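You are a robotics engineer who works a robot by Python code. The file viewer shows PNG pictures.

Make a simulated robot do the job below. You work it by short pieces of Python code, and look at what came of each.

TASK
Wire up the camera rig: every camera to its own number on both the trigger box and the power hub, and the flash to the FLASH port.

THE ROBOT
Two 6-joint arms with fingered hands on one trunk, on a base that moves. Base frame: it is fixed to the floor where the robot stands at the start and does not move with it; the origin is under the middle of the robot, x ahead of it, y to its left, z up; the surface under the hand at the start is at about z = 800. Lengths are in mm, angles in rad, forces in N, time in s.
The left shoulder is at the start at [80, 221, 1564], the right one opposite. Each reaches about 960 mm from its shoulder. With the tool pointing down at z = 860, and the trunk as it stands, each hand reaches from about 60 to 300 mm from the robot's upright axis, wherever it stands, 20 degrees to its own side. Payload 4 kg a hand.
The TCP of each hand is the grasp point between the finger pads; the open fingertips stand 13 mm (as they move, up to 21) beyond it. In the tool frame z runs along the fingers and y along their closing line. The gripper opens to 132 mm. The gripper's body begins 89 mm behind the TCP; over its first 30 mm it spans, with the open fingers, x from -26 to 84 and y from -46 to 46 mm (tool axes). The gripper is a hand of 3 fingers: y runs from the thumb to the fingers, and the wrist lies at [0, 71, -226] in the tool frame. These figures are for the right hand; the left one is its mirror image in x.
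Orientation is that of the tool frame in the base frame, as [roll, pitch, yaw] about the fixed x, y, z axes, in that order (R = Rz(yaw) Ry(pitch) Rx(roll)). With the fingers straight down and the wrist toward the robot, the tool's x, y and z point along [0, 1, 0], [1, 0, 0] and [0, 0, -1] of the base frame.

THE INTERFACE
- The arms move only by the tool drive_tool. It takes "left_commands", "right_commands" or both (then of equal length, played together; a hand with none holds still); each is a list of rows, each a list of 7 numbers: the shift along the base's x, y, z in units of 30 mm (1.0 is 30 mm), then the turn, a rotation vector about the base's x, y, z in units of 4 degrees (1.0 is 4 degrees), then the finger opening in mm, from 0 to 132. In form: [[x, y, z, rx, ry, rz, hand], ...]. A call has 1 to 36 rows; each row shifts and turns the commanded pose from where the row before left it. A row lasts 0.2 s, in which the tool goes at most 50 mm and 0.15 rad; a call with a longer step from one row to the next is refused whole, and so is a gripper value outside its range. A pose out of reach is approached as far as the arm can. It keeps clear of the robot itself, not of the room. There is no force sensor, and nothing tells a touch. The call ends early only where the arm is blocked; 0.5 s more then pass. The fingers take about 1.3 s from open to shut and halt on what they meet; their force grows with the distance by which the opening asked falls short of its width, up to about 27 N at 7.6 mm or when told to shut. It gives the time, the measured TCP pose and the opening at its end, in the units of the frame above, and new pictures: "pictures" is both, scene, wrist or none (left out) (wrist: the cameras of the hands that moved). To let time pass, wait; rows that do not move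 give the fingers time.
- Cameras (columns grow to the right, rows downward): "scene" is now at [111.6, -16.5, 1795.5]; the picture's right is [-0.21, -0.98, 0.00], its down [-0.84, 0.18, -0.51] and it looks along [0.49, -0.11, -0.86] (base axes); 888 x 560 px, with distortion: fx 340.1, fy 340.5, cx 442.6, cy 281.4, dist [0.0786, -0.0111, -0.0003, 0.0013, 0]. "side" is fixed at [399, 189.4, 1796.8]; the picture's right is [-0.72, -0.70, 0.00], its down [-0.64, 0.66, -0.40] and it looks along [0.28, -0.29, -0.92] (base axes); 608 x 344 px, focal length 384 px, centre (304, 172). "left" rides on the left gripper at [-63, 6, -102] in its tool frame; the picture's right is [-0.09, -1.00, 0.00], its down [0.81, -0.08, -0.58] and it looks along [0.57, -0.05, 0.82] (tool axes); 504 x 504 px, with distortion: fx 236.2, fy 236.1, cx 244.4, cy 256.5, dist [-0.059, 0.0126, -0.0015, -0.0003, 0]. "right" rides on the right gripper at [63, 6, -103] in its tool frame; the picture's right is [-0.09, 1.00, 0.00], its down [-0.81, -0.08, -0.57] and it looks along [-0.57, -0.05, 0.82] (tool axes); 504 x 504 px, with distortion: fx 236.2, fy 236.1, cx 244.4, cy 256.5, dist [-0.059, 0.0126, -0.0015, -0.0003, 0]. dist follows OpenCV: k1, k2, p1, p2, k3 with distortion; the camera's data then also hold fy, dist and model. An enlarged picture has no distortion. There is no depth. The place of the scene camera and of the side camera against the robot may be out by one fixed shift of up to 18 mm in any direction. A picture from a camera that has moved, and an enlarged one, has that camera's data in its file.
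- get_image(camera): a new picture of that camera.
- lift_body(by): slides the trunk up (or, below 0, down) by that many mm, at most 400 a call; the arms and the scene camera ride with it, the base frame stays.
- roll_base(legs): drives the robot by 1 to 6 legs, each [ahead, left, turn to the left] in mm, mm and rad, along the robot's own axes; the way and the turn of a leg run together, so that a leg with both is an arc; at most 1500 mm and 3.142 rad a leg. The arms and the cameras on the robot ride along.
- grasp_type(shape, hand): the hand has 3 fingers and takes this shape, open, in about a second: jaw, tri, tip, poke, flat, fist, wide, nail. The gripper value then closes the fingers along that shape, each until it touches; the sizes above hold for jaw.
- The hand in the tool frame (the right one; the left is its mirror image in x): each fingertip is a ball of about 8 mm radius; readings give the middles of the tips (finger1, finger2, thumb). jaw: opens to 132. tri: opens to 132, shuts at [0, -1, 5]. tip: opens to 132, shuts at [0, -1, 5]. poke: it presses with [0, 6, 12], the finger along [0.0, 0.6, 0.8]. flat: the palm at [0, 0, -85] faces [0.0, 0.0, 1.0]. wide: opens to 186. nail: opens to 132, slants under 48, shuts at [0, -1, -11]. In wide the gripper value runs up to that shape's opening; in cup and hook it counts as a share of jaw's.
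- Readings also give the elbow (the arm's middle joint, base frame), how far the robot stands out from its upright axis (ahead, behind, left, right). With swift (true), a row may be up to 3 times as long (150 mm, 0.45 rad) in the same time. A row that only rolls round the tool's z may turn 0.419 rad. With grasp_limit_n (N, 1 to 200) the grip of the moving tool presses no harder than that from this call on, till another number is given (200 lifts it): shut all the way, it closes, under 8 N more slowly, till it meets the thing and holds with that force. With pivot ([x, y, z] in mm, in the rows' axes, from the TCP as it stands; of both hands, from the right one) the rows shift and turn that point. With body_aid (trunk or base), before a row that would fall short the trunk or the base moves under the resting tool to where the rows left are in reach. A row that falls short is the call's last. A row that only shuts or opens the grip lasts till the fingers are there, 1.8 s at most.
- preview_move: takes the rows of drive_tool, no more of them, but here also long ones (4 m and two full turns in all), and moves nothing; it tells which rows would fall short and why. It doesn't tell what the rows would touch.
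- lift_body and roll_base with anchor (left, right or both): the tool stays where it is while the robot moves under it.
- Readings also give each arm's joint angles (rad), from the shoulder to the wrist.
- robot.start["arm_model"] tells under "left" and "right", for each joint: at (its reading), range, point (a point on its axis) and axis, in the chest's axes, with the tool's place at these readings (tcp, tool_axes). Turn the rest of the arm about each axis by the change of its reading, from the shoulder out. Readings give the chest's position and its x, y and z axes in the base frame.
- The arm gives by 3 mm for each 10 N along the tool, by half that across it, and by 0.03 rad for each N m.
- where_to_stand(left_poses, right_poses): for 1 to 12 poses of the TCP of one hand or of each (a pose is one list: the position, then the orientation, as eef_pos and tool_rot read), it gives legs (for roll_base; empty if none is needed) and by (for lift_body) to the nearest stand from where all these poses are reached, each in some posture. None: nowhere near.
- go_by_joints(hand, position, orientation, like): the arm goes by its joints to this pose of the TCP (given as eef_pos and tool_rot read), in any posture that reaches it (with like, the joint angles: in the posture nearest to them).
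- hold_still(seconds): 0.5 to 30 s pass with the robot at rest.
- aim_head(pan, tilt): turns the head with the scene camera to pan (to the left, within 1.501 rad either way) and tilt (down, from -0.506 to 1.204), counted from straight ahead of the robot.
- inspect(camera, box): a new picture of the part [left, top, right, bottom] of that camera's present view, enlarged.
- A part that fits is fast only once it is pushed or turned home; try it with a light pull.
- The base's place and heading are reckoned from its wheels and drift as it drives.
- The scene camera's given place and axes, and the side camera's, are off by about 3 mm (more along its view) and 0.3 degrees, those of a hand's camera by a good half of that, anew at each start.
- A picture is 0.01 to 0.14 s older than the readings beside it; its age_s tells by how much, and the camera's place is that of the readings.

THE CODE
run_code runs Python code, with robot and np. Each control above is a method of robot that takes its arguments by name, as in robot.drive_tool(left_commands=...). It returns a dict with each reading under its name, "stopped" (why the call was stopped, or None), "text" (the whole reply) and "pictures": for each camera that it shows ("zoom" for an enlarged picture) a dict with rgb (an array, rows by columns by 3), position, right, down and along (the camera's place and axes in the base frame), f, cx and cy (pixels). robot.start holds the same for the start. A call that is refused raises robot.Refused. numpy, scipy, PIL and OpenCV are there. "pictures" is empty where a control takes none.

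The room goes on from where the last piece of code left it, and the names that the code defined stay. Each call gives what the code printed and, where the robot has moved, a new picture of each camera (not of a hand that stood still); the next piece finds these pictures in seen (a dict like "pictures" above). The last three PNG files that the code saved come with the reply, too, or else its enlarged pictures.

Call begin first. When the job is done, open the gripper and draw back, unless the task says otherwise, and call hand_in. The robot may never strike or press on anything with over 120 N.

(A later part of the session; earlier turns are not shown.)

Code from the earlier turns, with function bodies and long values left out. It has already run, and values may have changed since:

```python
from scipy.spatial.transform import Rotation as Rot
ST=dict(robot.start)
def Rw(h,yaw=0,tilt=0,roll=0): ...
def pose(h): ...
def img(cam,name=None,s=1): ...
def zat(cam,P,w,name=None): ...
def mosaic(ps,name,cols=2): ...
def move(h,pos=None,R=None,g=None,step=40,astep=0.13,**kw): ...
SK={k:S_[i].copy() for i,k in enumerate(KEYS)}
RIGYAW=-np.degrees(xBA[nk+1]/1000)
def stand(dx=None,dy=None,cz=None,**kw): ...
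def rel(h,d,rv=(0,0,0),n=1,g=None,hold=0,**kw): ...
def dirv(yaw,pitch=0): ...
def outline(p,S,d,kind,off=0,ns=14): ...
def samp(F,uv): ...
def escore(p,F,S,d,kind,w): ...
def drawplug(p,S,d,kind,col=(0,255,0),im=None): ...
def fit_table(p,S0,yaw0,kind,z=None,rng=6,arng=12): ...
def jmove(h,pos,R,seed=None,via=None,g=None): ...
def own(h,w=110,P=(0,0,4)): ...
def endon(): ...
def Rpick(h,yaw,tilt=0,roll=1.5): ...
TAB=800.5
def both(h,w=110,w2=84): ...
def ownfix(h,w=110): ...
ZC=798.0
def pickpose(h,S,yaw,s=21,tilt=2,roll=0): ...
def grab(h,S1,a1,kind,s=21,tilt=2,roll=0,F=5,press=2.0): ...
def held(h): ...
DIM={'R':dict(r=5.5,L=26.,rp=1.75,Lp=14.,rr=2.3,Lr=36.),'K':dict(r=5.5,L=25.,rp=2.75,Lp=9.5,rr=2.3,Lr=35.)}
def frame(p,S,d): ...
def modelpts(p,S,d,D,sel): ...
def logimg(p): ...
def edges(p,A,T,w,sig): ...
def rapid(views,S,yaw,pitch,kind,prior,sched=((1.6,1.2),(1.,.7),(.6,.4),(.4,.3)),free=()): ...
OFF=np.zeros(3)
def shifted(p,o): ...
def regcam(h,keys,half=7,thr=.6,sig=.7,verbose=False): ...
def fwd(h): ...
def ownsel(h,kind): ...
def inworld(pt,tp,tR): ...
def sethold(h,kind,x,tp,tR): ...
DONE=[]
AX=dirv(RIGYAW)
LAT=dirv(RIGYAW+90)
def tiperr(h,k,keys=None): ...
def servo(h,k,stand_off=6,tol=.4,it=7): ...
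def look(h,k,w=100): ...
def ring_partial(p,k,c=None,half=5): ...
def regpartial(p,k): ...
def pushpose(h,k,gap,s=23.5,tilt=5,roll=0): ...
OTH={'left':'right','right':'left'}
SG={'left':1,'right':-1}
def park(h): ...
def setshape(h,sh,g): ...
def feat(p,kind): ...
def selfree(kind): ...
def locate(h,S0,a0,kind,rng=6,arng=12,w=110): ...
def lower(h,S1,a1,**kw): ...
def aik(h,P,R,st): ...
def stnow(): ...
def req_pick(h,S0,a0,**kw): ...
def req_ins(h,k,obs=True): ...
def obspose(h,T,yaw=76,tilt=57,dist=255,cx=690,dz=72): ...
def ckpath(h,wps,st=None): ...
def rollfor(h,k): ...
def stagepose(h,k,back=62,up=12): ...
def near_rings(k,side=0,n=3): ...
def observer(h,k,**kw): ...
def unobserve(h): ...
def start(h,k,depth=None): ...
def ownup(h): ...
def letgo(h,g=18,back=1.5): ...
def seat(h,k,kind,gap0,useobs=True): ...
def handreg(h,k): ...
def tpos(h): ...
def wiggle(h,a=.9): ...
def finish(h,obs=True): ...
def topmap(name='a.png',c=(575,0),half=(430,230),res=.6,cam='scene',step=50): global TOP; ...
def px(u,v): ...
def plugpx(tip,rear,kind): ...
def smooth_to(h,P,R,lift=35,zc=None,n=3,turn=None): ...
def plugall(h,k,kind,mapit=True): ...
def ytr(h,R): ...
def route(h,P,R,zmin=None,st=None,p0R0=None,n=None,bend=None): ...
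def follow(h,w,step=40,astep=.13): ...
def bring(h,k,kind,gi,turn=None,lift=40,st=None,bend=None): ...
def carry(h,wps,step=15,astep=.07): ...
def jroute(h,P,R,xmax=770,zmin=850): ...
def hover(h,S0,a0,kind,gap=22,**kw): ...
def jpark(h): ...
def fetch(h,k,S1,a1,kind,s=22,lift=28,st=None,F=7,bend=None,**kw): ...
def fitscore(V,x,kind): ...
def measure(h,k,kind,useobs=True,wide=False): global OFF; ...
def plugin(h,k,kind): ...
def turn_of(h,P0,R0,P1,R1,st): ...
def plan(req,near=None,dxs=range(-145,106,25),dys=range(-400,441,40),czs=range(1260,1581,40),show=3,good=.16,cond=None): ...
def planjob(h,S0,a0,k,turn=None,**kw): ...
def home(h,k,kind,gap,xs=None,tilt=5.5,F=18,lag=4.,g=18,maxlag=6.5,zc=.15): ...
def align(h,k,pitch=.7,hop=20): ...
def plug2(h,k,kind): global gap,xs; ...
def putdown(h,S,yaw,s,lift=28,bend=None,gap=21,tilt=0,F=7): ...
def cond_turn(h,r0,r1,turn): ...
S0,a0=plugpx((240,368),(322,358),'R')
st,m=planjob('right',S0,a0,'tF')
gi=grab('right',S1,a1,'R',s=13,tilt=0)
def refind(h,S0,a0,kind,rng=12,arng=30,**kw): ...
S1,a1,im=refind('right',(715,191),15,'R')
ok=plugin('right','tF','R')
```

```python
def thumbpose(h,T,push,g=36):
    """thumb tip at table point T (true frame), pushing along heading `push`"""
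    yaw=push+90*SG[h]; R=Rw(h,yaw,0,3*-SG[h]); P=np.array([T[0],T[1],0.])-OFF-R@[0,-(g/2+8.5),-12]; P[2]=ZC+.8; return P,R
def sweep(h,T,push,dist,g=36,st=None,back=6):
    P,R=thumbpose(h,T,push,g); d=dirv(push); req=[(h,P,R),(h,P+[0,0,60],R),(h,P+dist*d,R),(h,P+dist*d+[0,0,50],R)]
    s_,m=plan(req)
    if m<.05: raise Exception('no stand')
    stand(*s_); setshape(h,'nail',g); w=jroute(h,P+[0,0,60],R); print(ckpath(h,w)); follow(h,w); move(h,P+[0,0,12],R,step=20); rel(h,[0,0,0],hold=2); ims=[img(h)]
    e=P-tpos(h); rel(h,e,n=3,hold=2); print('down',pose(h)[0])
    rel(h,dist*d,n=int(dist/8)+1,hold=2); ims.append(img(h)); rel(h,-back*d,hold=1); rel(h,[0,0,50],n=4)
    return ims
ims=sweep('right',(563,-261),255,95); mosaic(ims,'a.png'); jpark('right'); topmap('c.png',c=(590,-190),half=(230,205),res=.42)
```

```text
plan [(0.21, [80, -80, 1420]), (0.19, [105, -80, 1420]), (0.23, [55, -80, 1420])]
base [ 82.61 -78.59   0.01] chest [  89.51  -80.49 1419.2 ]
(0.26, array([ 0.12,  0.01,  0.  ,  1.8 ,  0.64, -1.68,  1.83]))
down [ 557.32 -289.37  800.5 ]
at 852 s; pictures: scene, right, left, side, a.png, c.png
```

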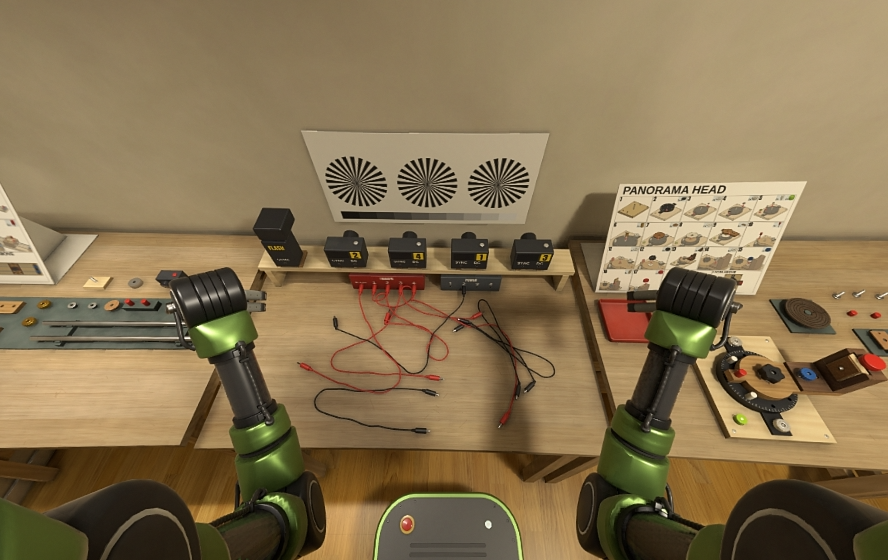

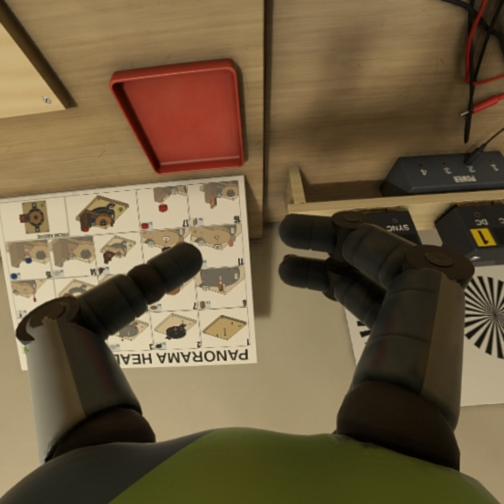

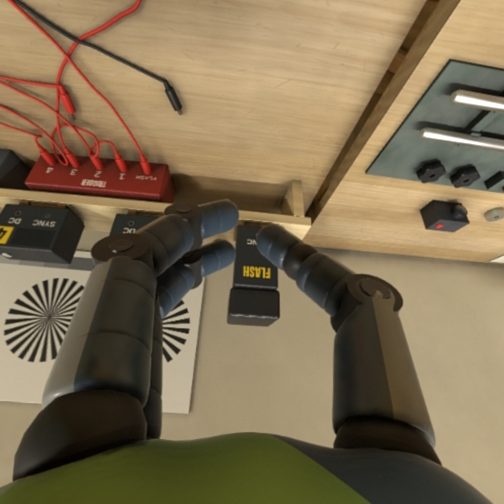

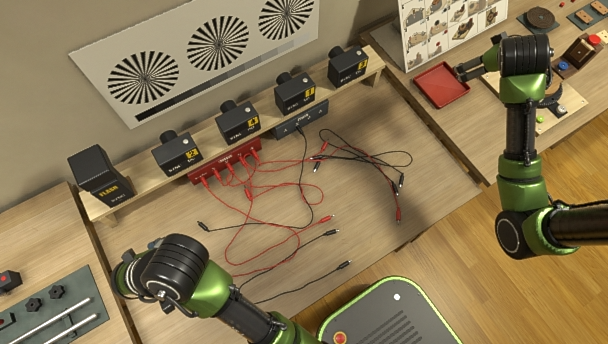

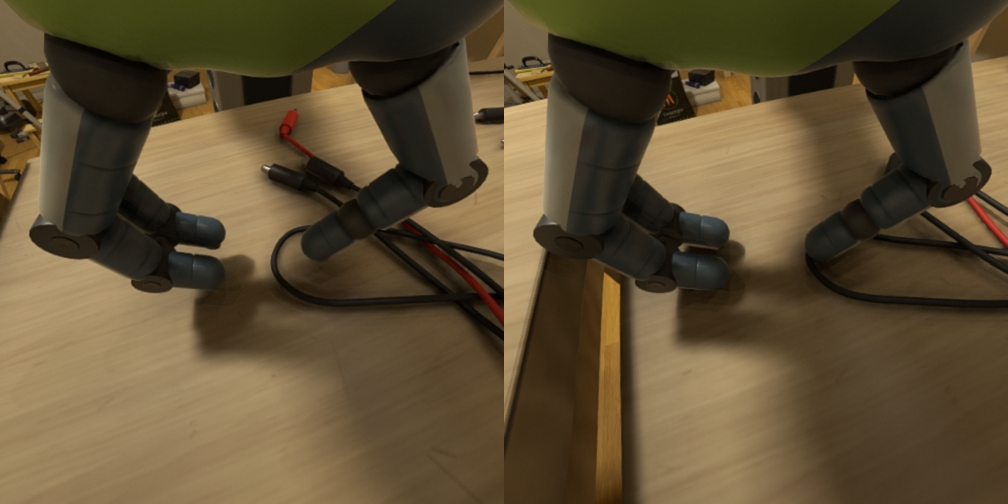

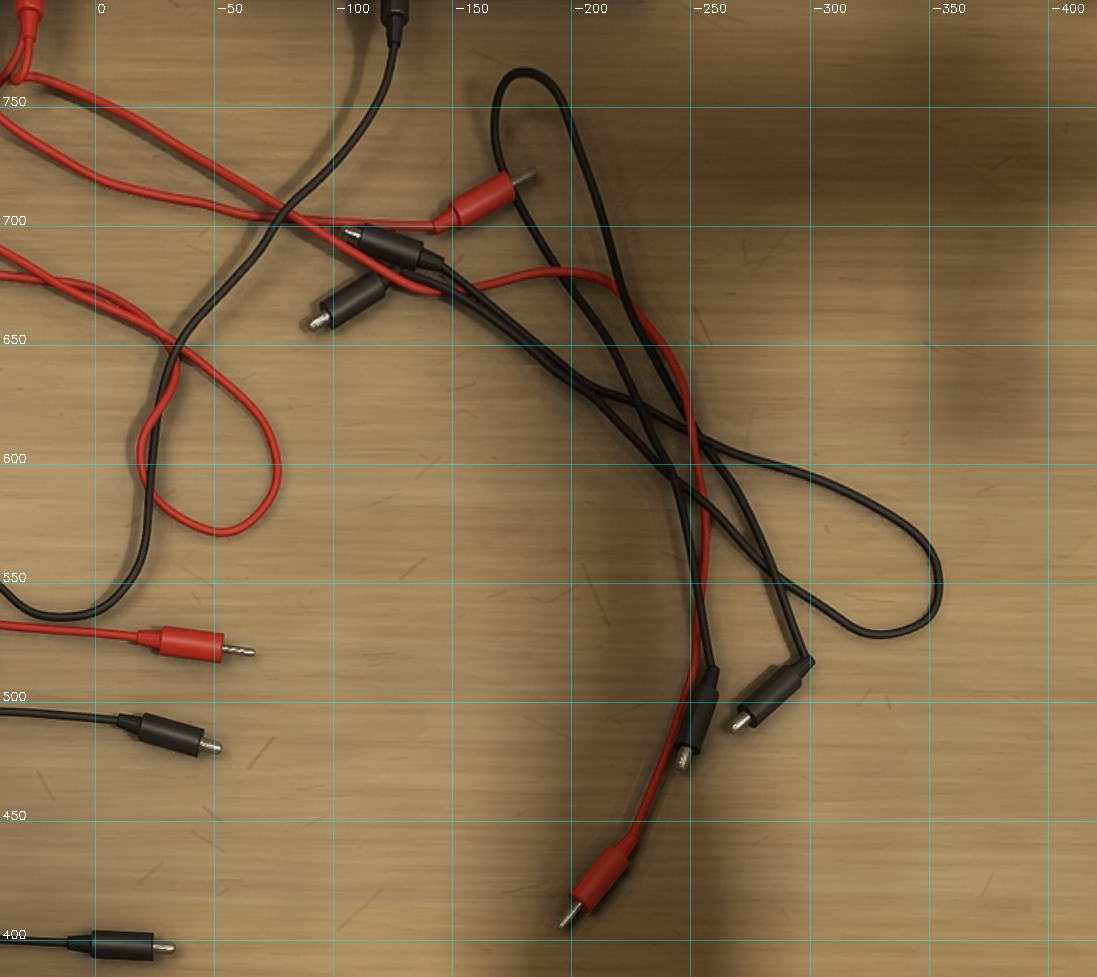

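```python
def relay_req(h,S0,a0,S2,turn,s=13,bend=(0,0,0),n=7):
    P0,R0=pickpose(h,S0,a0,s=s,tilt=0); P1,R1=pickpose(h,np.array(S2[:2],float)-OFF[:2],a0+turn,s=s,tilt=0); req=[(h,P0,R0),(h,P0+[0,0,60],R0),(h,P1,R1),(h,P1+[0,0,45],R1)]
    for t in np.linspace(0,1,n+1)[1:-1]: req.append((h,P0+(P1-P0)*t+np.array(bend)*np.sin(np.pi*t)+[0,0,30],Rw(h,a0+turn*t,0)))
    return req,cond_turn(h,req[0],req[2],turn)
def relay(h,S0,a0,kind,S2,turn,s=None,bend=(0,0,0),gap=22,lift=28,minm=.04):
    s=s or (13 if kind=='R' else 12.5); req,cond=relay_req(h,S0,a0,S2,turn,s,bend); st,m=plan(req,cond=cond)
    if m<minm: raise Exception('no stand')
    stand(*st); S1,a1,im=hover(h,S0,a0,kind,gap=gap,s=s,tilt=0); lower(h,S1,a1,s=s,tilt=0); gi=grab(h,S1,a1,kind,s=s,tilt=0); mosaic([im]+gi[1:],'a.png',3)
    if not held(h): print('not held'); return False
    ok=putdown(h,S2,a0+turn,s,lift=lift,bend=bend); mosaic([im,gi[-1],img(h)],'a.png',3); return ok
def grab(h,S1,a1,kind,s=21,tilt=2,roll=0,F=5,press=2.0):
    """from about 12 mm above: servo, set the nails down, shut, lift a little"""
    ims=[]
    for i in range(5):
        S1,a1,sc,p,im=locate(h,S1,a1,kind,2,6); P,R=pickpose(h,S1,a1,s,tilt,roll); d=P-p['tp']
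        rv=np.degrees(Rot.from_matrix(R@p['tR'].T).as_rotvec()); print('grab',S1,round(a1,1),round(sc,2),d)
        if i==0: ims.append(im)
        if i>0 and np.linalg.norm(d[:2])<1.1 and np.linalg.norm(rv)<2 or i==4: break
        rel(h,d+[0,0,4],rv,n=max(2,int(np.linalg.norm(rv)/6)+1),hold=3)
    rel(h,[d[0]*.7,d[1]*.7,d[2]-press],n=2,hold=3); print('down',pose(h)[0])
    rel(h,[0,0,0],g=0,grasp_limit_n=F,hold=1); ims.append(ownfix(h))
    rel(h,[0,0,16],n=3,hold=2); ims.append(ownfix(h)); print('gap',ST[h+'_finger_gap'])
    return ims
S0,a0=plugpx((730,731),(812,659),'K'); print(S0,a0)
req,cond=relay_req('right',S0,a0,(715,-300),360-a0,12.5,(0,-50,0)); plan(req,cond=cond)
```

```text
[ 495.92 -276.37] 131.28471089457122
plan [(0.01, [105, 80, 1500]), (-0.03, [105, -40, 1500]), (-0.01, [105, 40, 1500])]
at 852 s; pictures: none, as the robot has not moved
```

```python
def routemargin(h,p0,R0,w,st):
    worst=9; ql=aik(h,p0,R0,st)[1]
    for p1,R1 in w:
        rv=Rot.from_matrix(R1@R0.T).as_rotvec()
        for t in(.33,.67,1):
            m,q=aik(h,p0+(p1-p0)*t,Rot.from_rotvec(rv*t).as_matrix()@R0,st); worst=min(worst,m)
        p0,R0=p1,R1
    return worst
def relay(h,S0,a0,kind,S2,turn,s=None,bend=(0,0,0),gap=22,lift=32,minm=.06):
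    s=s or (13 if kind=='R' else 12.5); req,cond=relay_req(h,S0,a0,S2,turn,s,bend); st,m=plan(req,cond=cond,show=1)
    if m<.1:
        mids=[(h,P,Rw(h,ytr(h,R)[0],0,-SG[h]*25)) for _,P,R in req[4:]]; st,m=plan(req[:4]+mids,cond=cond,show=1)
    p0=req[0][1]*[1,1,0]+[0,0,TAB+lift]; w=route(h,req[2][1]*[1,1,0]+[0,0,TAB+lift],req[2][2],st=st,p0R0=(p0,req[0][2]),bend=bend); m2=routemargin(h,p0,req[0][2],w,st)
    print('route',round(m2,2),[np.round(ytr(h,b)).tolist() for a,b in w])
    if min(m,m2)<minm: raise Exception('no stand')
    stand(*st); S1,a1,im=hover(h,S0,a0,kind,gap=gap,s=s,tilt=0); lower(h,S1,a1,s=s,tilt=0); gi=grab(h,S1,a1,kind,s=s,tilt=0); mosaic([im]+gi[1:],'a.png',3)
    if not held(h): print('not held'); return False
    ok=putdown(h,S2,a0+turn,s,lift=lift,bend=bend); mosaic([im,gi[-1],img(h)],'a.png',3); return ok
print(relay('right',S0,a0,'K',(712,-300),360-a0,bend=(0,-45,0),gap=20))
```

```text
plan [(0.01, [105, 80, 1500])]
plan [(0.15, [80, 80, 1460])]
turn 229
route 0.13 [[152.0, -0.0, 0.0], [173.0, -0.0, 5.0], [-166.0, -0.0, 20.0], [-146.0, -0.0, 25.0], [-125.0, -0.0, 30.0], [-104.0, -0.0, 25.0], [-83.0, -0.0, 20.0], [-62.0, -0.0, 0.0], [-42.0, -0.0, 0.0], [-21.0, -0.0, 0.0], [-0.0, -0.0, 0.0]]
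base [79.71 76.82  0.01] chest [  85.71   78.4  1460.4 ]
path 0.16 [ 0.57 -0.08  0.    1.59  0.69 -1.35  1.75]
found [ 496.32 -274.81  806.1 ] 131.8 0.8545454545454545
grab [ 496.39 -273.85  806.1 ] 131.9 0.78 [  1.09   1.3  -16.27]
grab [ 496.07 -274.49  806.1 ] 131.9 0.85 [-0.29  0.18 -4.39]
down [ 504.6  -283.23  796.9 ]
gap 8.9
carried to [ 506.14 -283.7   831.9 ] 8.4
turn 228
carried to [ 702.02 -302.89  799.3 ] 7.7
True
at 901 s; pictures: scene, right, left, side, a.png
```

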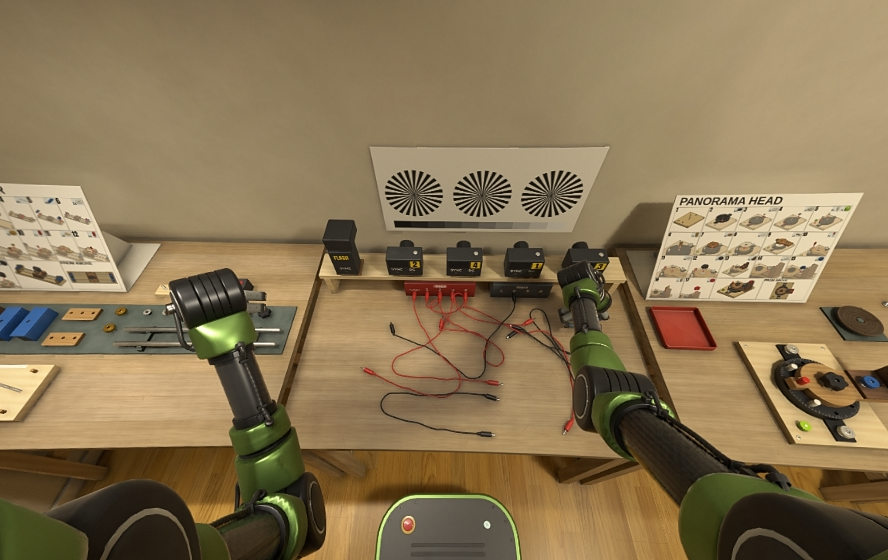

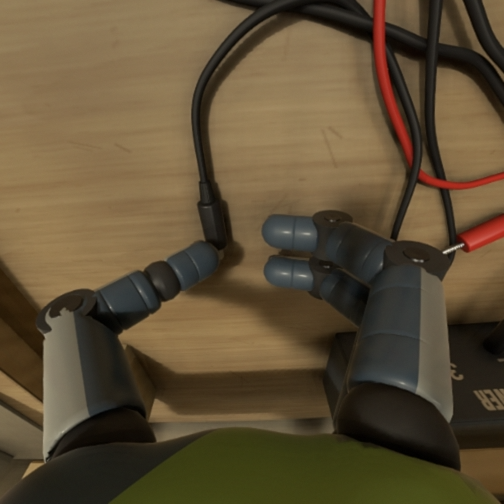

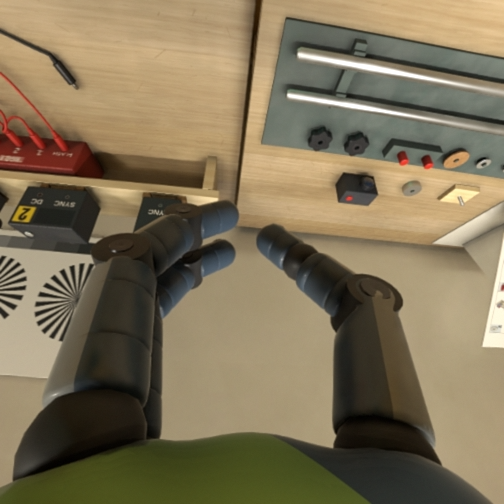

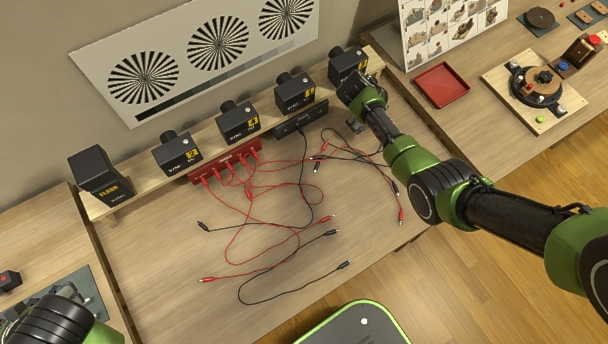

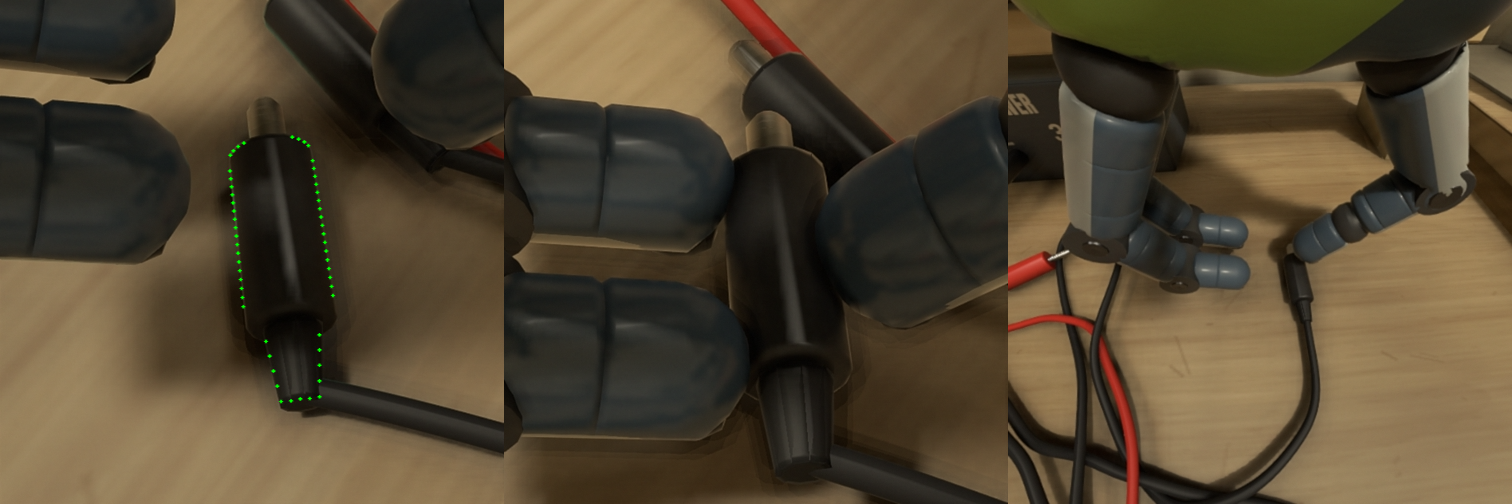

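```python
import inspect as _insp
rel('right',[0,0,50],n=4); jpark('right'); topmap('c.png',c=(590,-150),half=(300,240),res=.4)
print(stnow())
```

```text
[  79.74   76.72 1461.3 ]
at 911 s; pictures: scene, right, side, c.png
```

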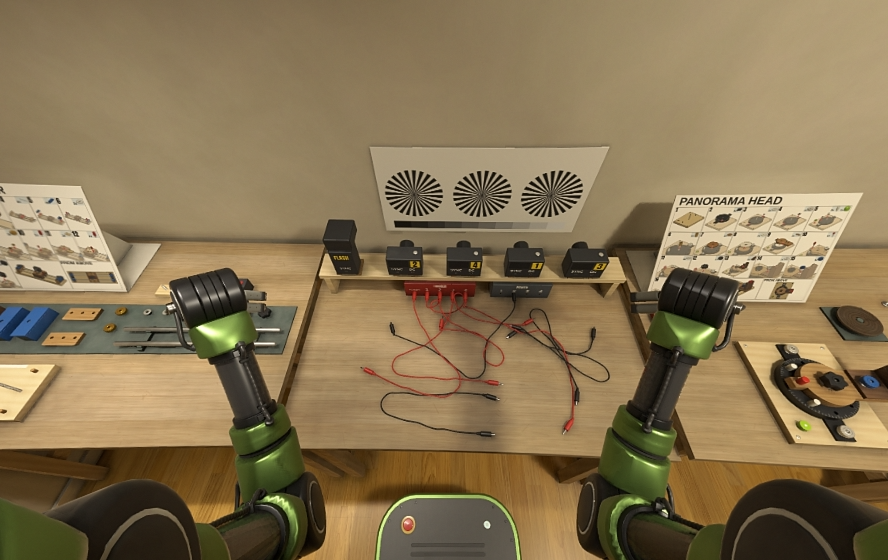

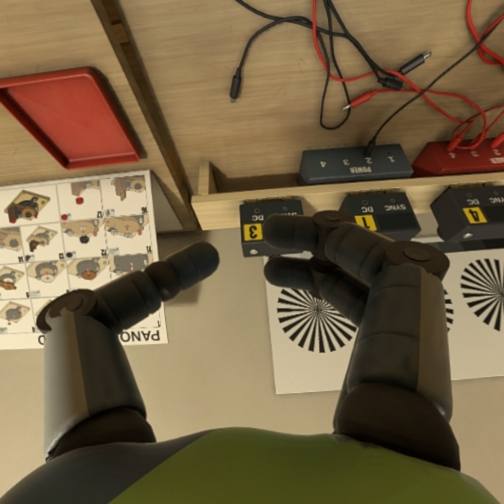

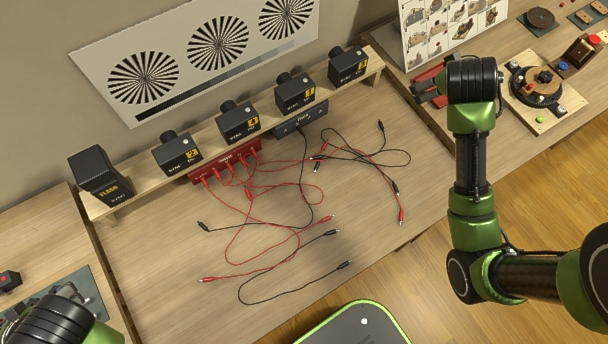

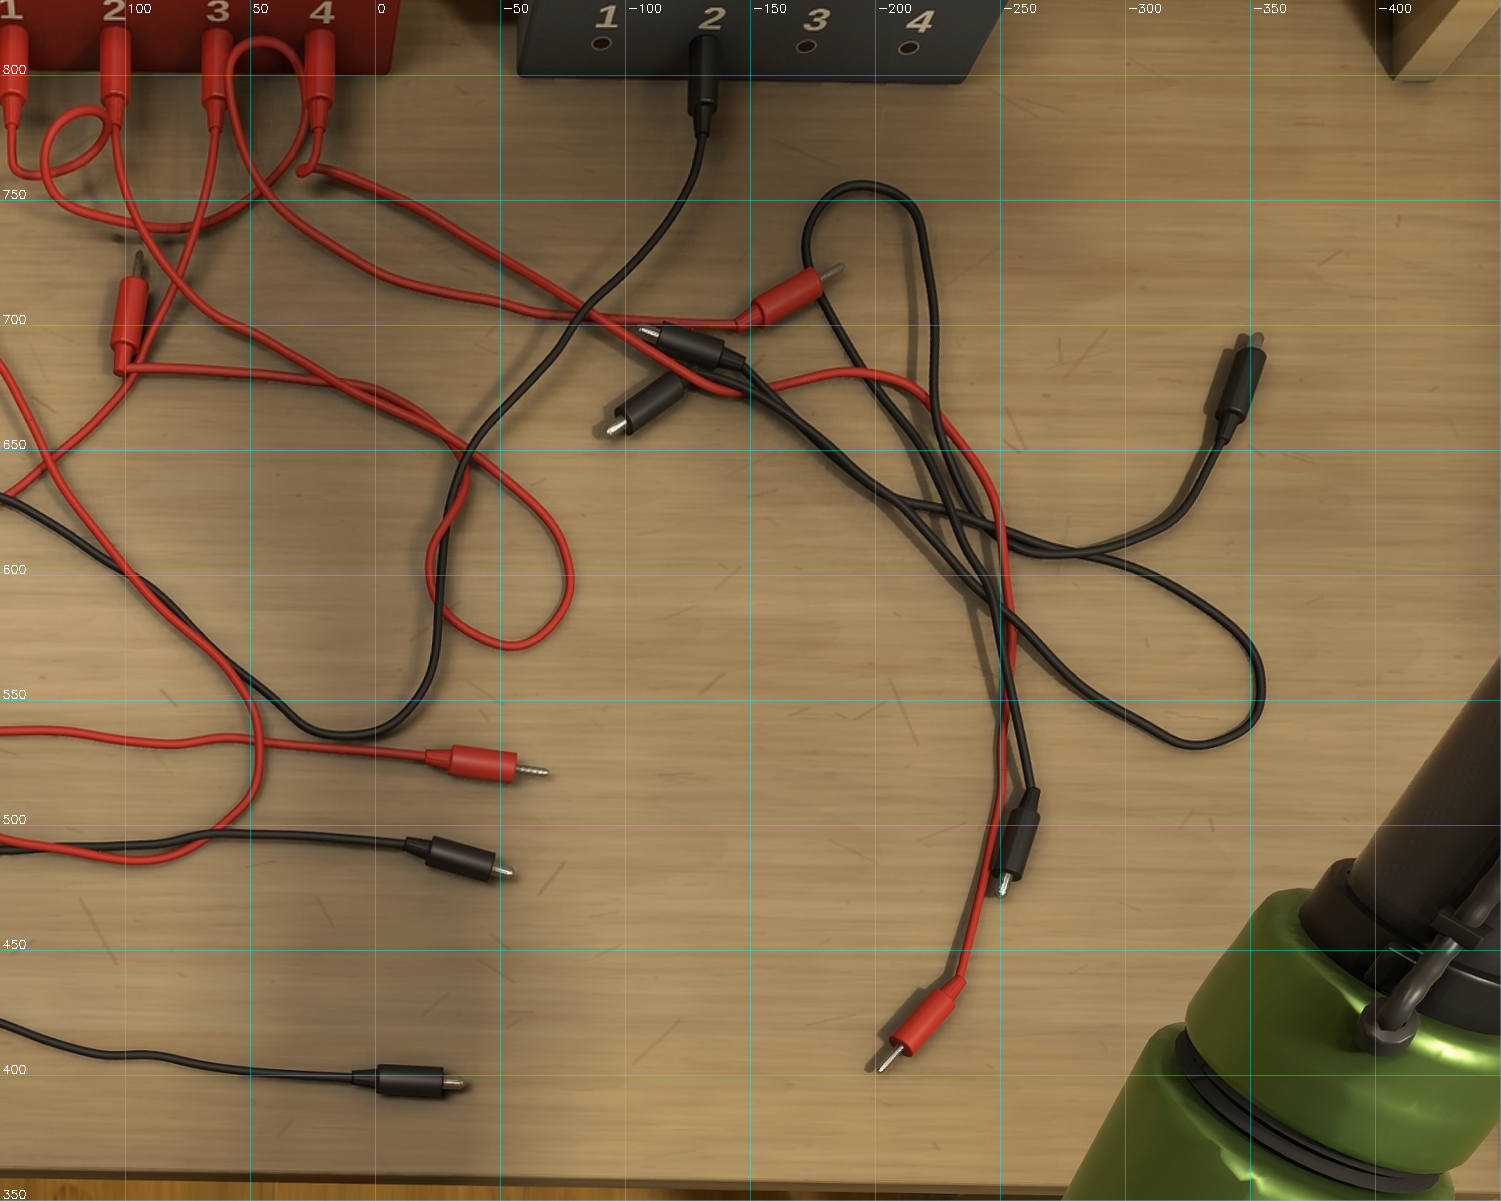

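```python
S0,a0=plugpx((1257,334),(1221,443),'K'); print(S0,a0)
st,m=planjob('right',S0,a0,'p4'); 
if m>.05:
    stand(*st); S1,a1,im=hover('right',S0,a0,'K',s=21); mosaic([im,img('right')],'a.png')
```

```text
[ 688.43 -352.05] -18.277109609220087
plan [(0.21, [80, 80, 1380]), (0.23, [105, 80, 1380]), (0.2, [80, 40, 1380])]
base [79.74 76.72  0.01] chest [  86.29   75.87 1377.8 ]
path 0.27 [ 0.24  0.45  0.    1.14 -0.7  -1.61 -1.51]
found [ 687.67 -349.6   806.1 ] -18.3 0.8727272727272727
at 915 s; pictures: scene, right, left, side, a.png
```

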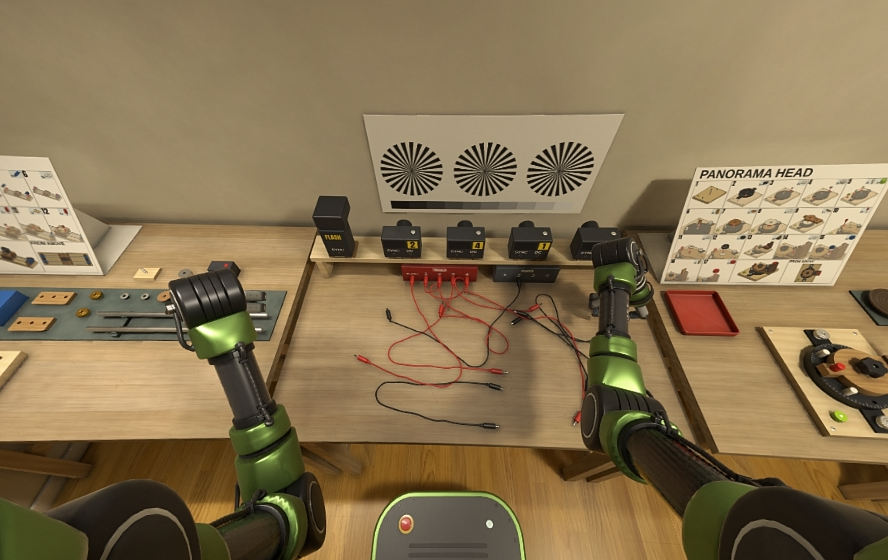

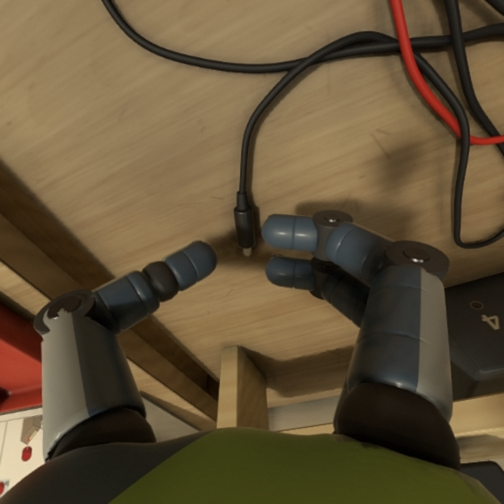

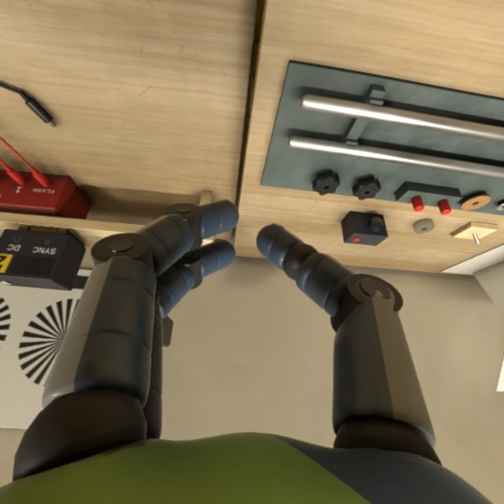

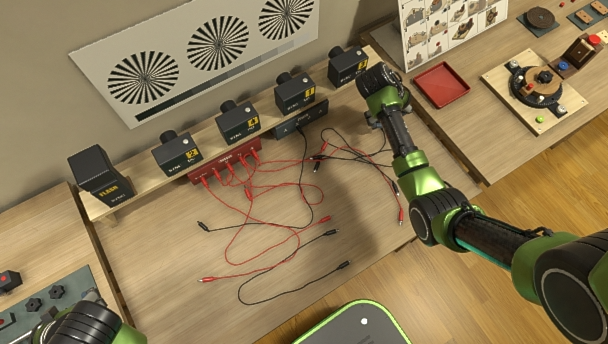

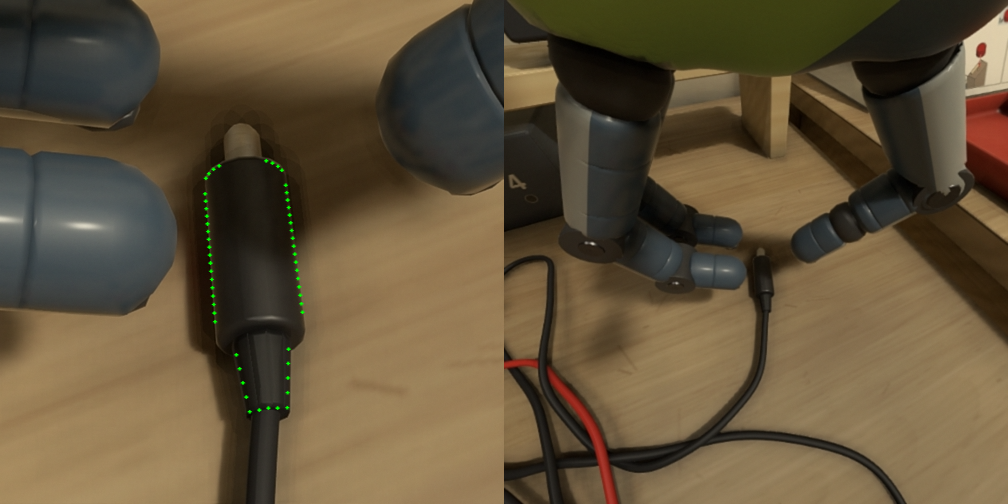

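```python
ok=fetch('right','p4',S1,a1,'K',s=21); print(ok)
```

```text
grab [ 686.65 -350.5   806.1 ] -18.8 1.0 [ -1.34   1.4  -12.1 ]
grab [ 686.42 -350.11  806.1 ] -18.8 0.98 [ 0.2   0.34 -4.98]
down [ 667.3  -344.22  797.8 ]
gap 5.4
carried to [ 666.82 -342.59  829.5 ] 5.0
turn 21
carried to [ 697.76 -204.03  828.7 ] 5.0
obs path 0.2
own reg [-4.11  4.08 -0.06] ['p4', 'p3']
obs reg [-3.52  3.77  0.4 ] ['p4', 'p3', 'p1']
in hand [-21.27  -2.24  -6.72] [-0.4   2.87] q 0.83 [0.89 1.  ] 25
True
at 931 s; pictures: scene, right, left, side, a.png
```

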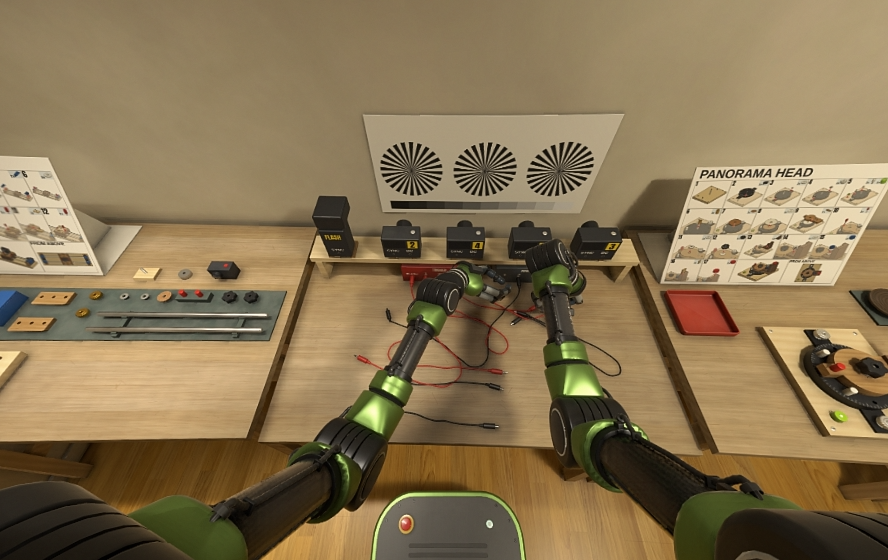

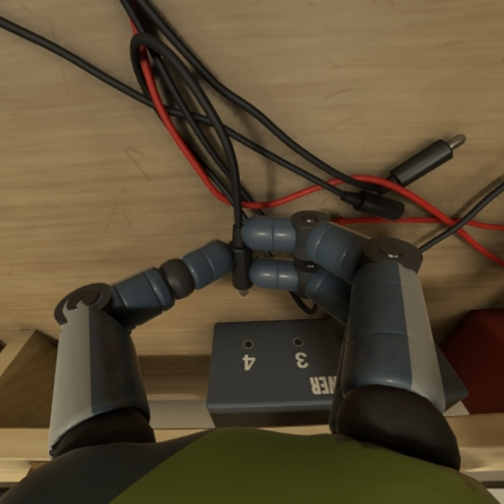

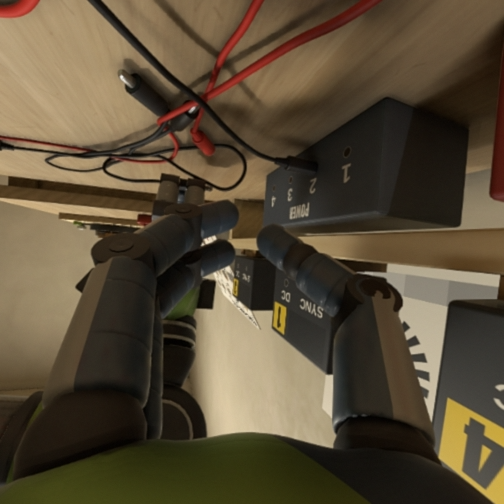

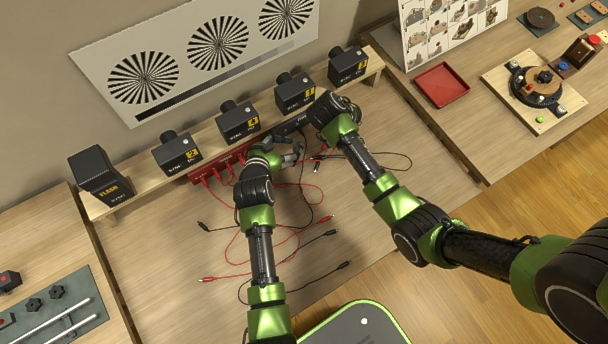

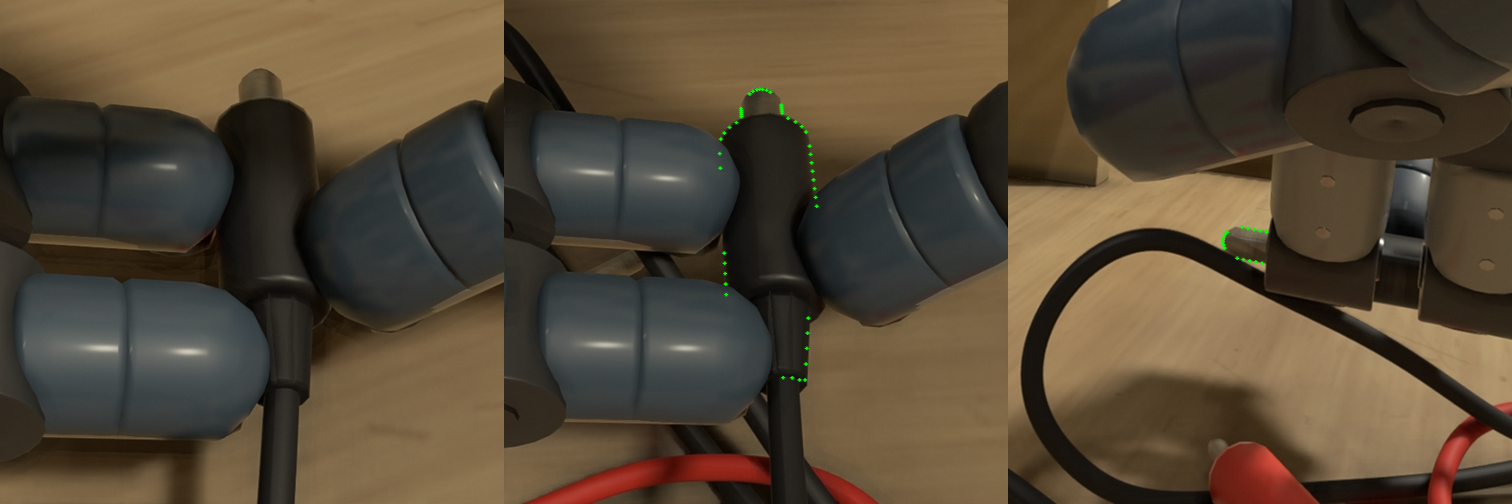

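```python
ok=align('right','p4'); print(ok); mosaic(look('right','p4'),'a.png')
```

```text
align [-71.21   0.13  11.67] [-0.4   2.87] [ 0.   -0.34 -0.41] tilt needed 3.5
servo [-9.3   1.46 -0.46] [-0.43  3.11] ['p4', 'p3']
servo [-5.88 -0.09  0.21] [-0.41  3.1 ] ['p4']
True
at 936 s; pictures: scene, right, side, a.png
```

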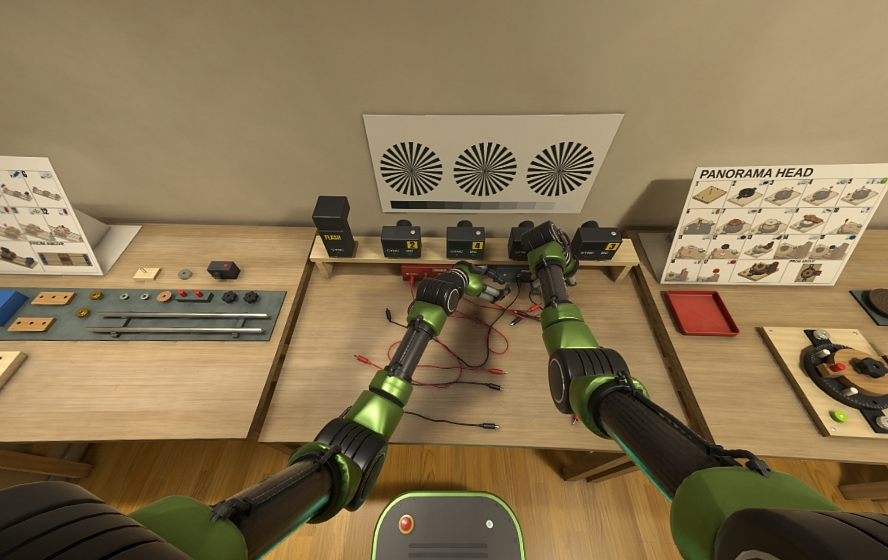

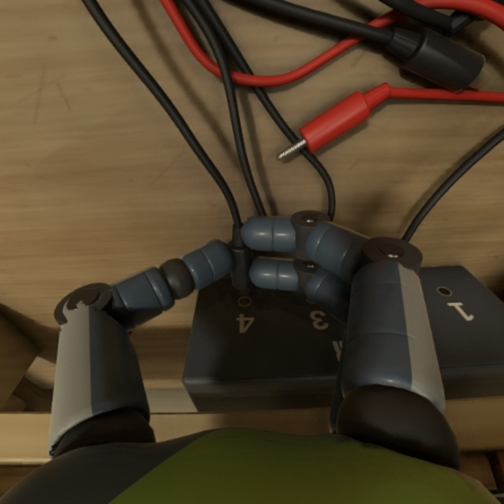

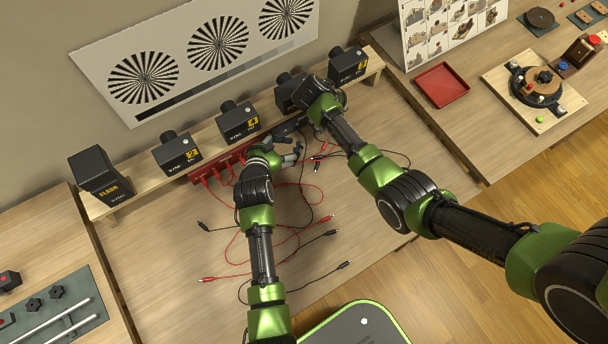

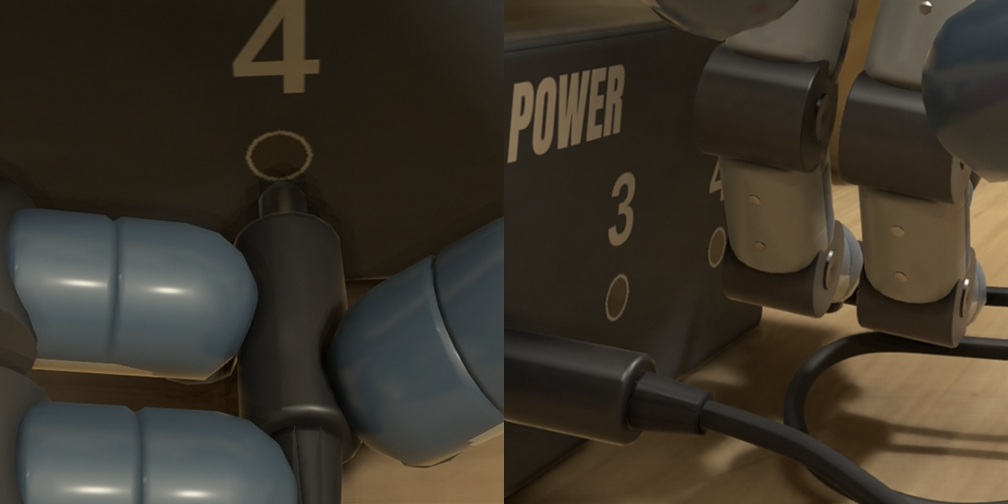

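```python
ok=plug2('right','p4','K'); print(ok,DONE)
```

```text
nominal depth 6.136199585494245 gap 4.1
seat p4 gap 9.3 lat 0.0 z -0.4 angles [3.14 2.96] q 0.91 [] ['p3', 'p1']
doubtful start
False ['t1', 't2', 't3', 't4', 'p2', 'tF']
at 945 s; pictures: scene, right, side, a.png
```

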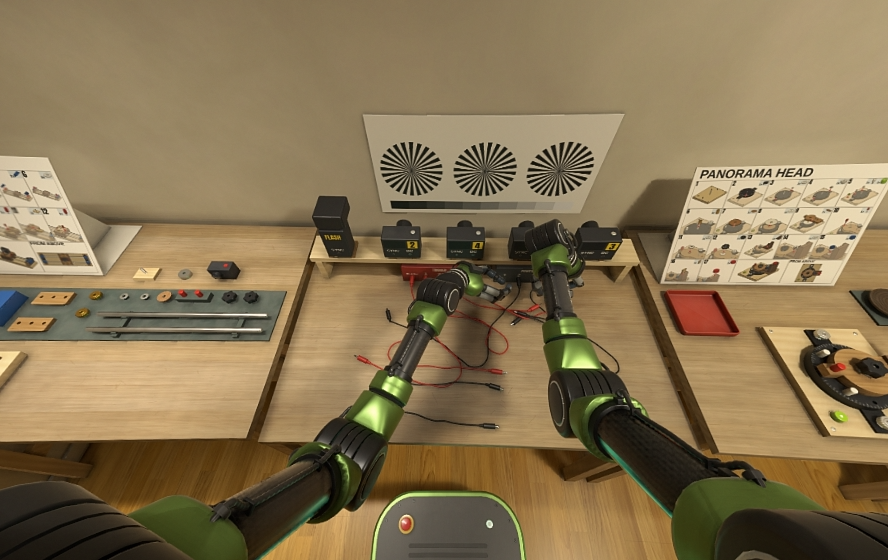

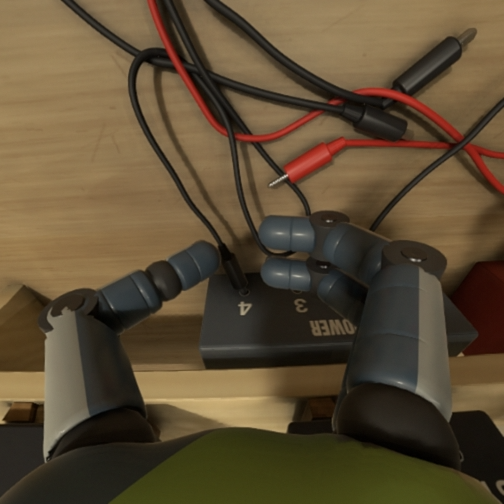

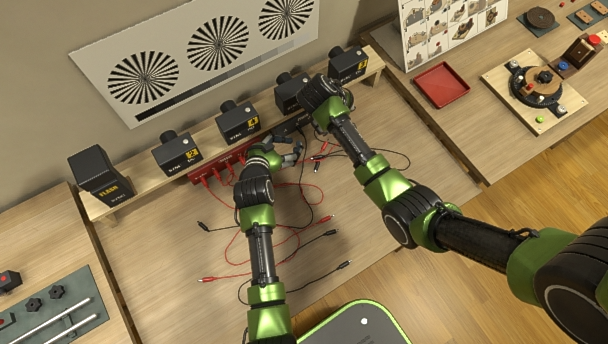

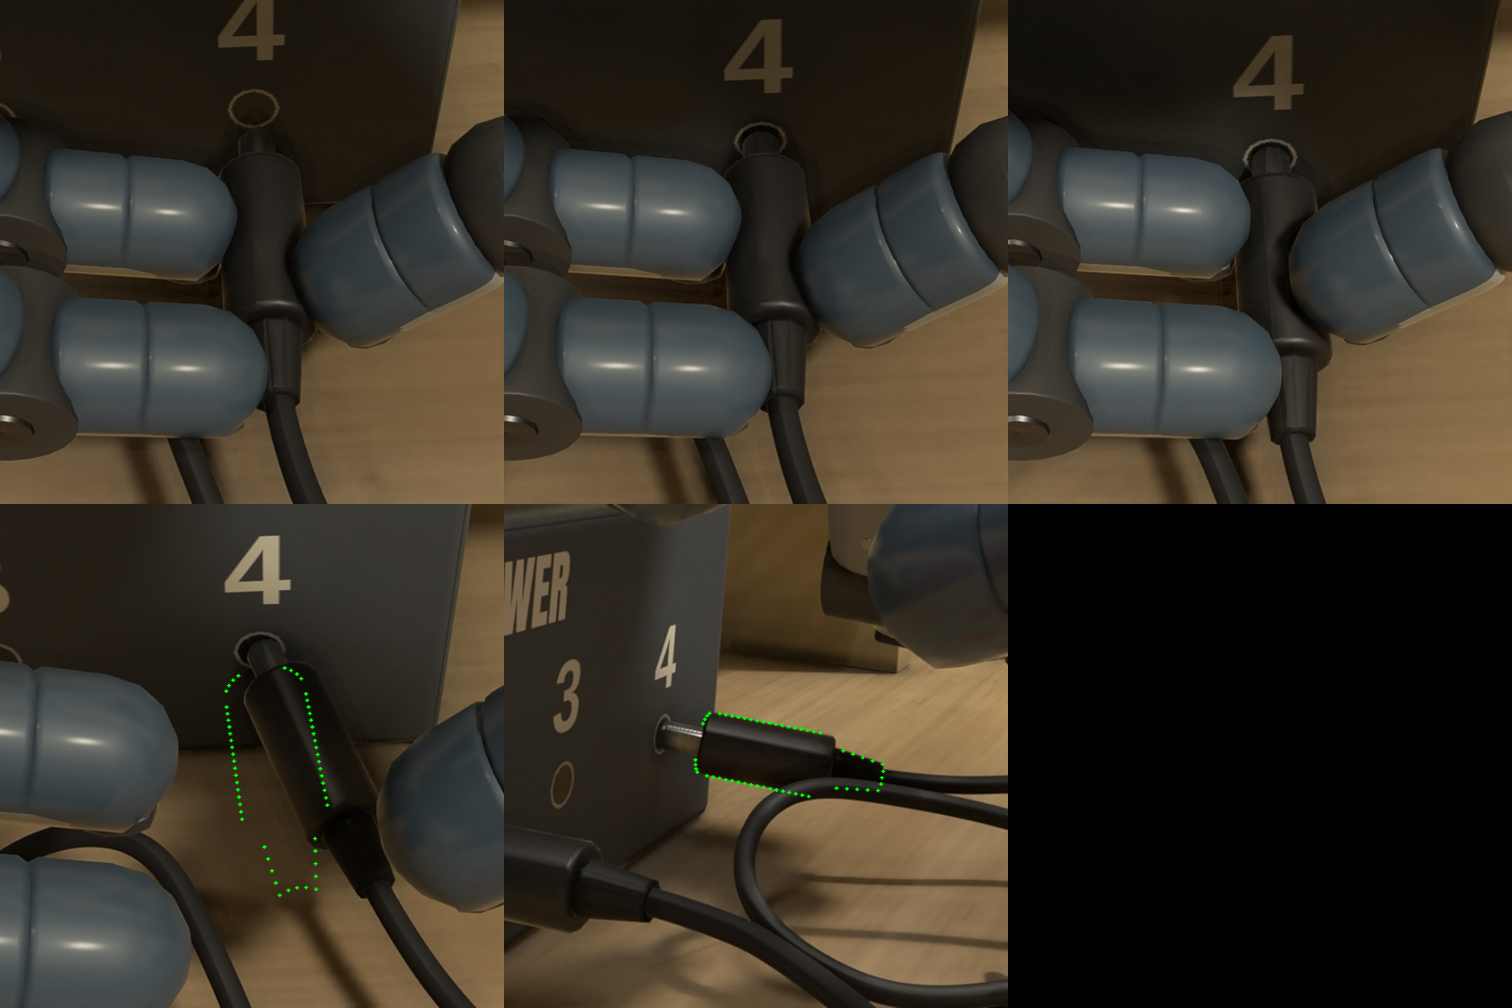

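```python
def seatfit(h,k,kind,gap0,yaws=(0,),pitches=(1,),useobs=True):
    o=OTH[h]; c=SK[k]-OFF-(gap0+16)*AX; rings=[q for q in near_rings(k,0,4) if q!=k]; V=[]
    o1,k1=regcam(h,rings) if rings else (OFF,[]); V.append((shifted(zat(h,c,100),o1),selfree(kind))); k2=None
    if useobs:
        rings=[q for q in near_rings(k,SG[o],4) if q!=k]; o2,k2=regcam(o,rings,thr=.5) if rings else (OFF,[]); V.append((shifted(zat(o,c,84),o2),selfree(kind)))
    best=None
    for y in yaws:
      for pt in pitches:
        for g0 in (gap0,gap0+2,gap0-2):
            r=rapid(V,SK[k]-g0*dirv(RIGYAW+y,pt),RIGYAW+y,pt,kind,[3,2,1.5,5,5],sched=((2.4,1.8),(1.6,1.2),(1.,.7),(.5,.35)))
            sc=sum(float(np.mean(np.minimum(edges(p,*modelpts(p,r[0][:3],dirv(*r[0][3:5]),DIM[kind],sel)[:2],.2,1)[3],1))) for p,sel in V)
            if best is None or sc>best[0]: best=(sc,r)
    x,q,ims=best[1]; e=x[:3]-SK[k]; gap=-(e@AX); tip=x[:3]+DIM[kind]['Lp']*dirv(x[3],x[4])-SK[k]
    print('seat',k,'gap %.1f'%gap,'lat %.1f z %.1f'%(e@LAT,e[2]),'angles',x[3:],'tip',tip,'q %.2f sc %.2f'%(q,best[0]),k1,k2)
    return gap,x,ims
gap,xs,ims=seatfit('right','p4','K',8,yaws=(14,18,22),pitches=(0,4)); mosaic(ims,'a.png')
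print(pose('right')[0],ytr('right',pose('right')[1]))
```

```text
seat p4 gap 7.7 lat -2.3 z -1.2 angles [17.27  6.11] tip [ 1.32  0.65 -0.18] q 0.85 sc 1.83 [] ['p3', 'p1']
[ 737.51 -203.31  847.2 ] (np.float64(1.5861042962232264), np.float64(3.437782939431543), np.float64(0.26266615481749783))
at 945 s; pictures: a.png
```

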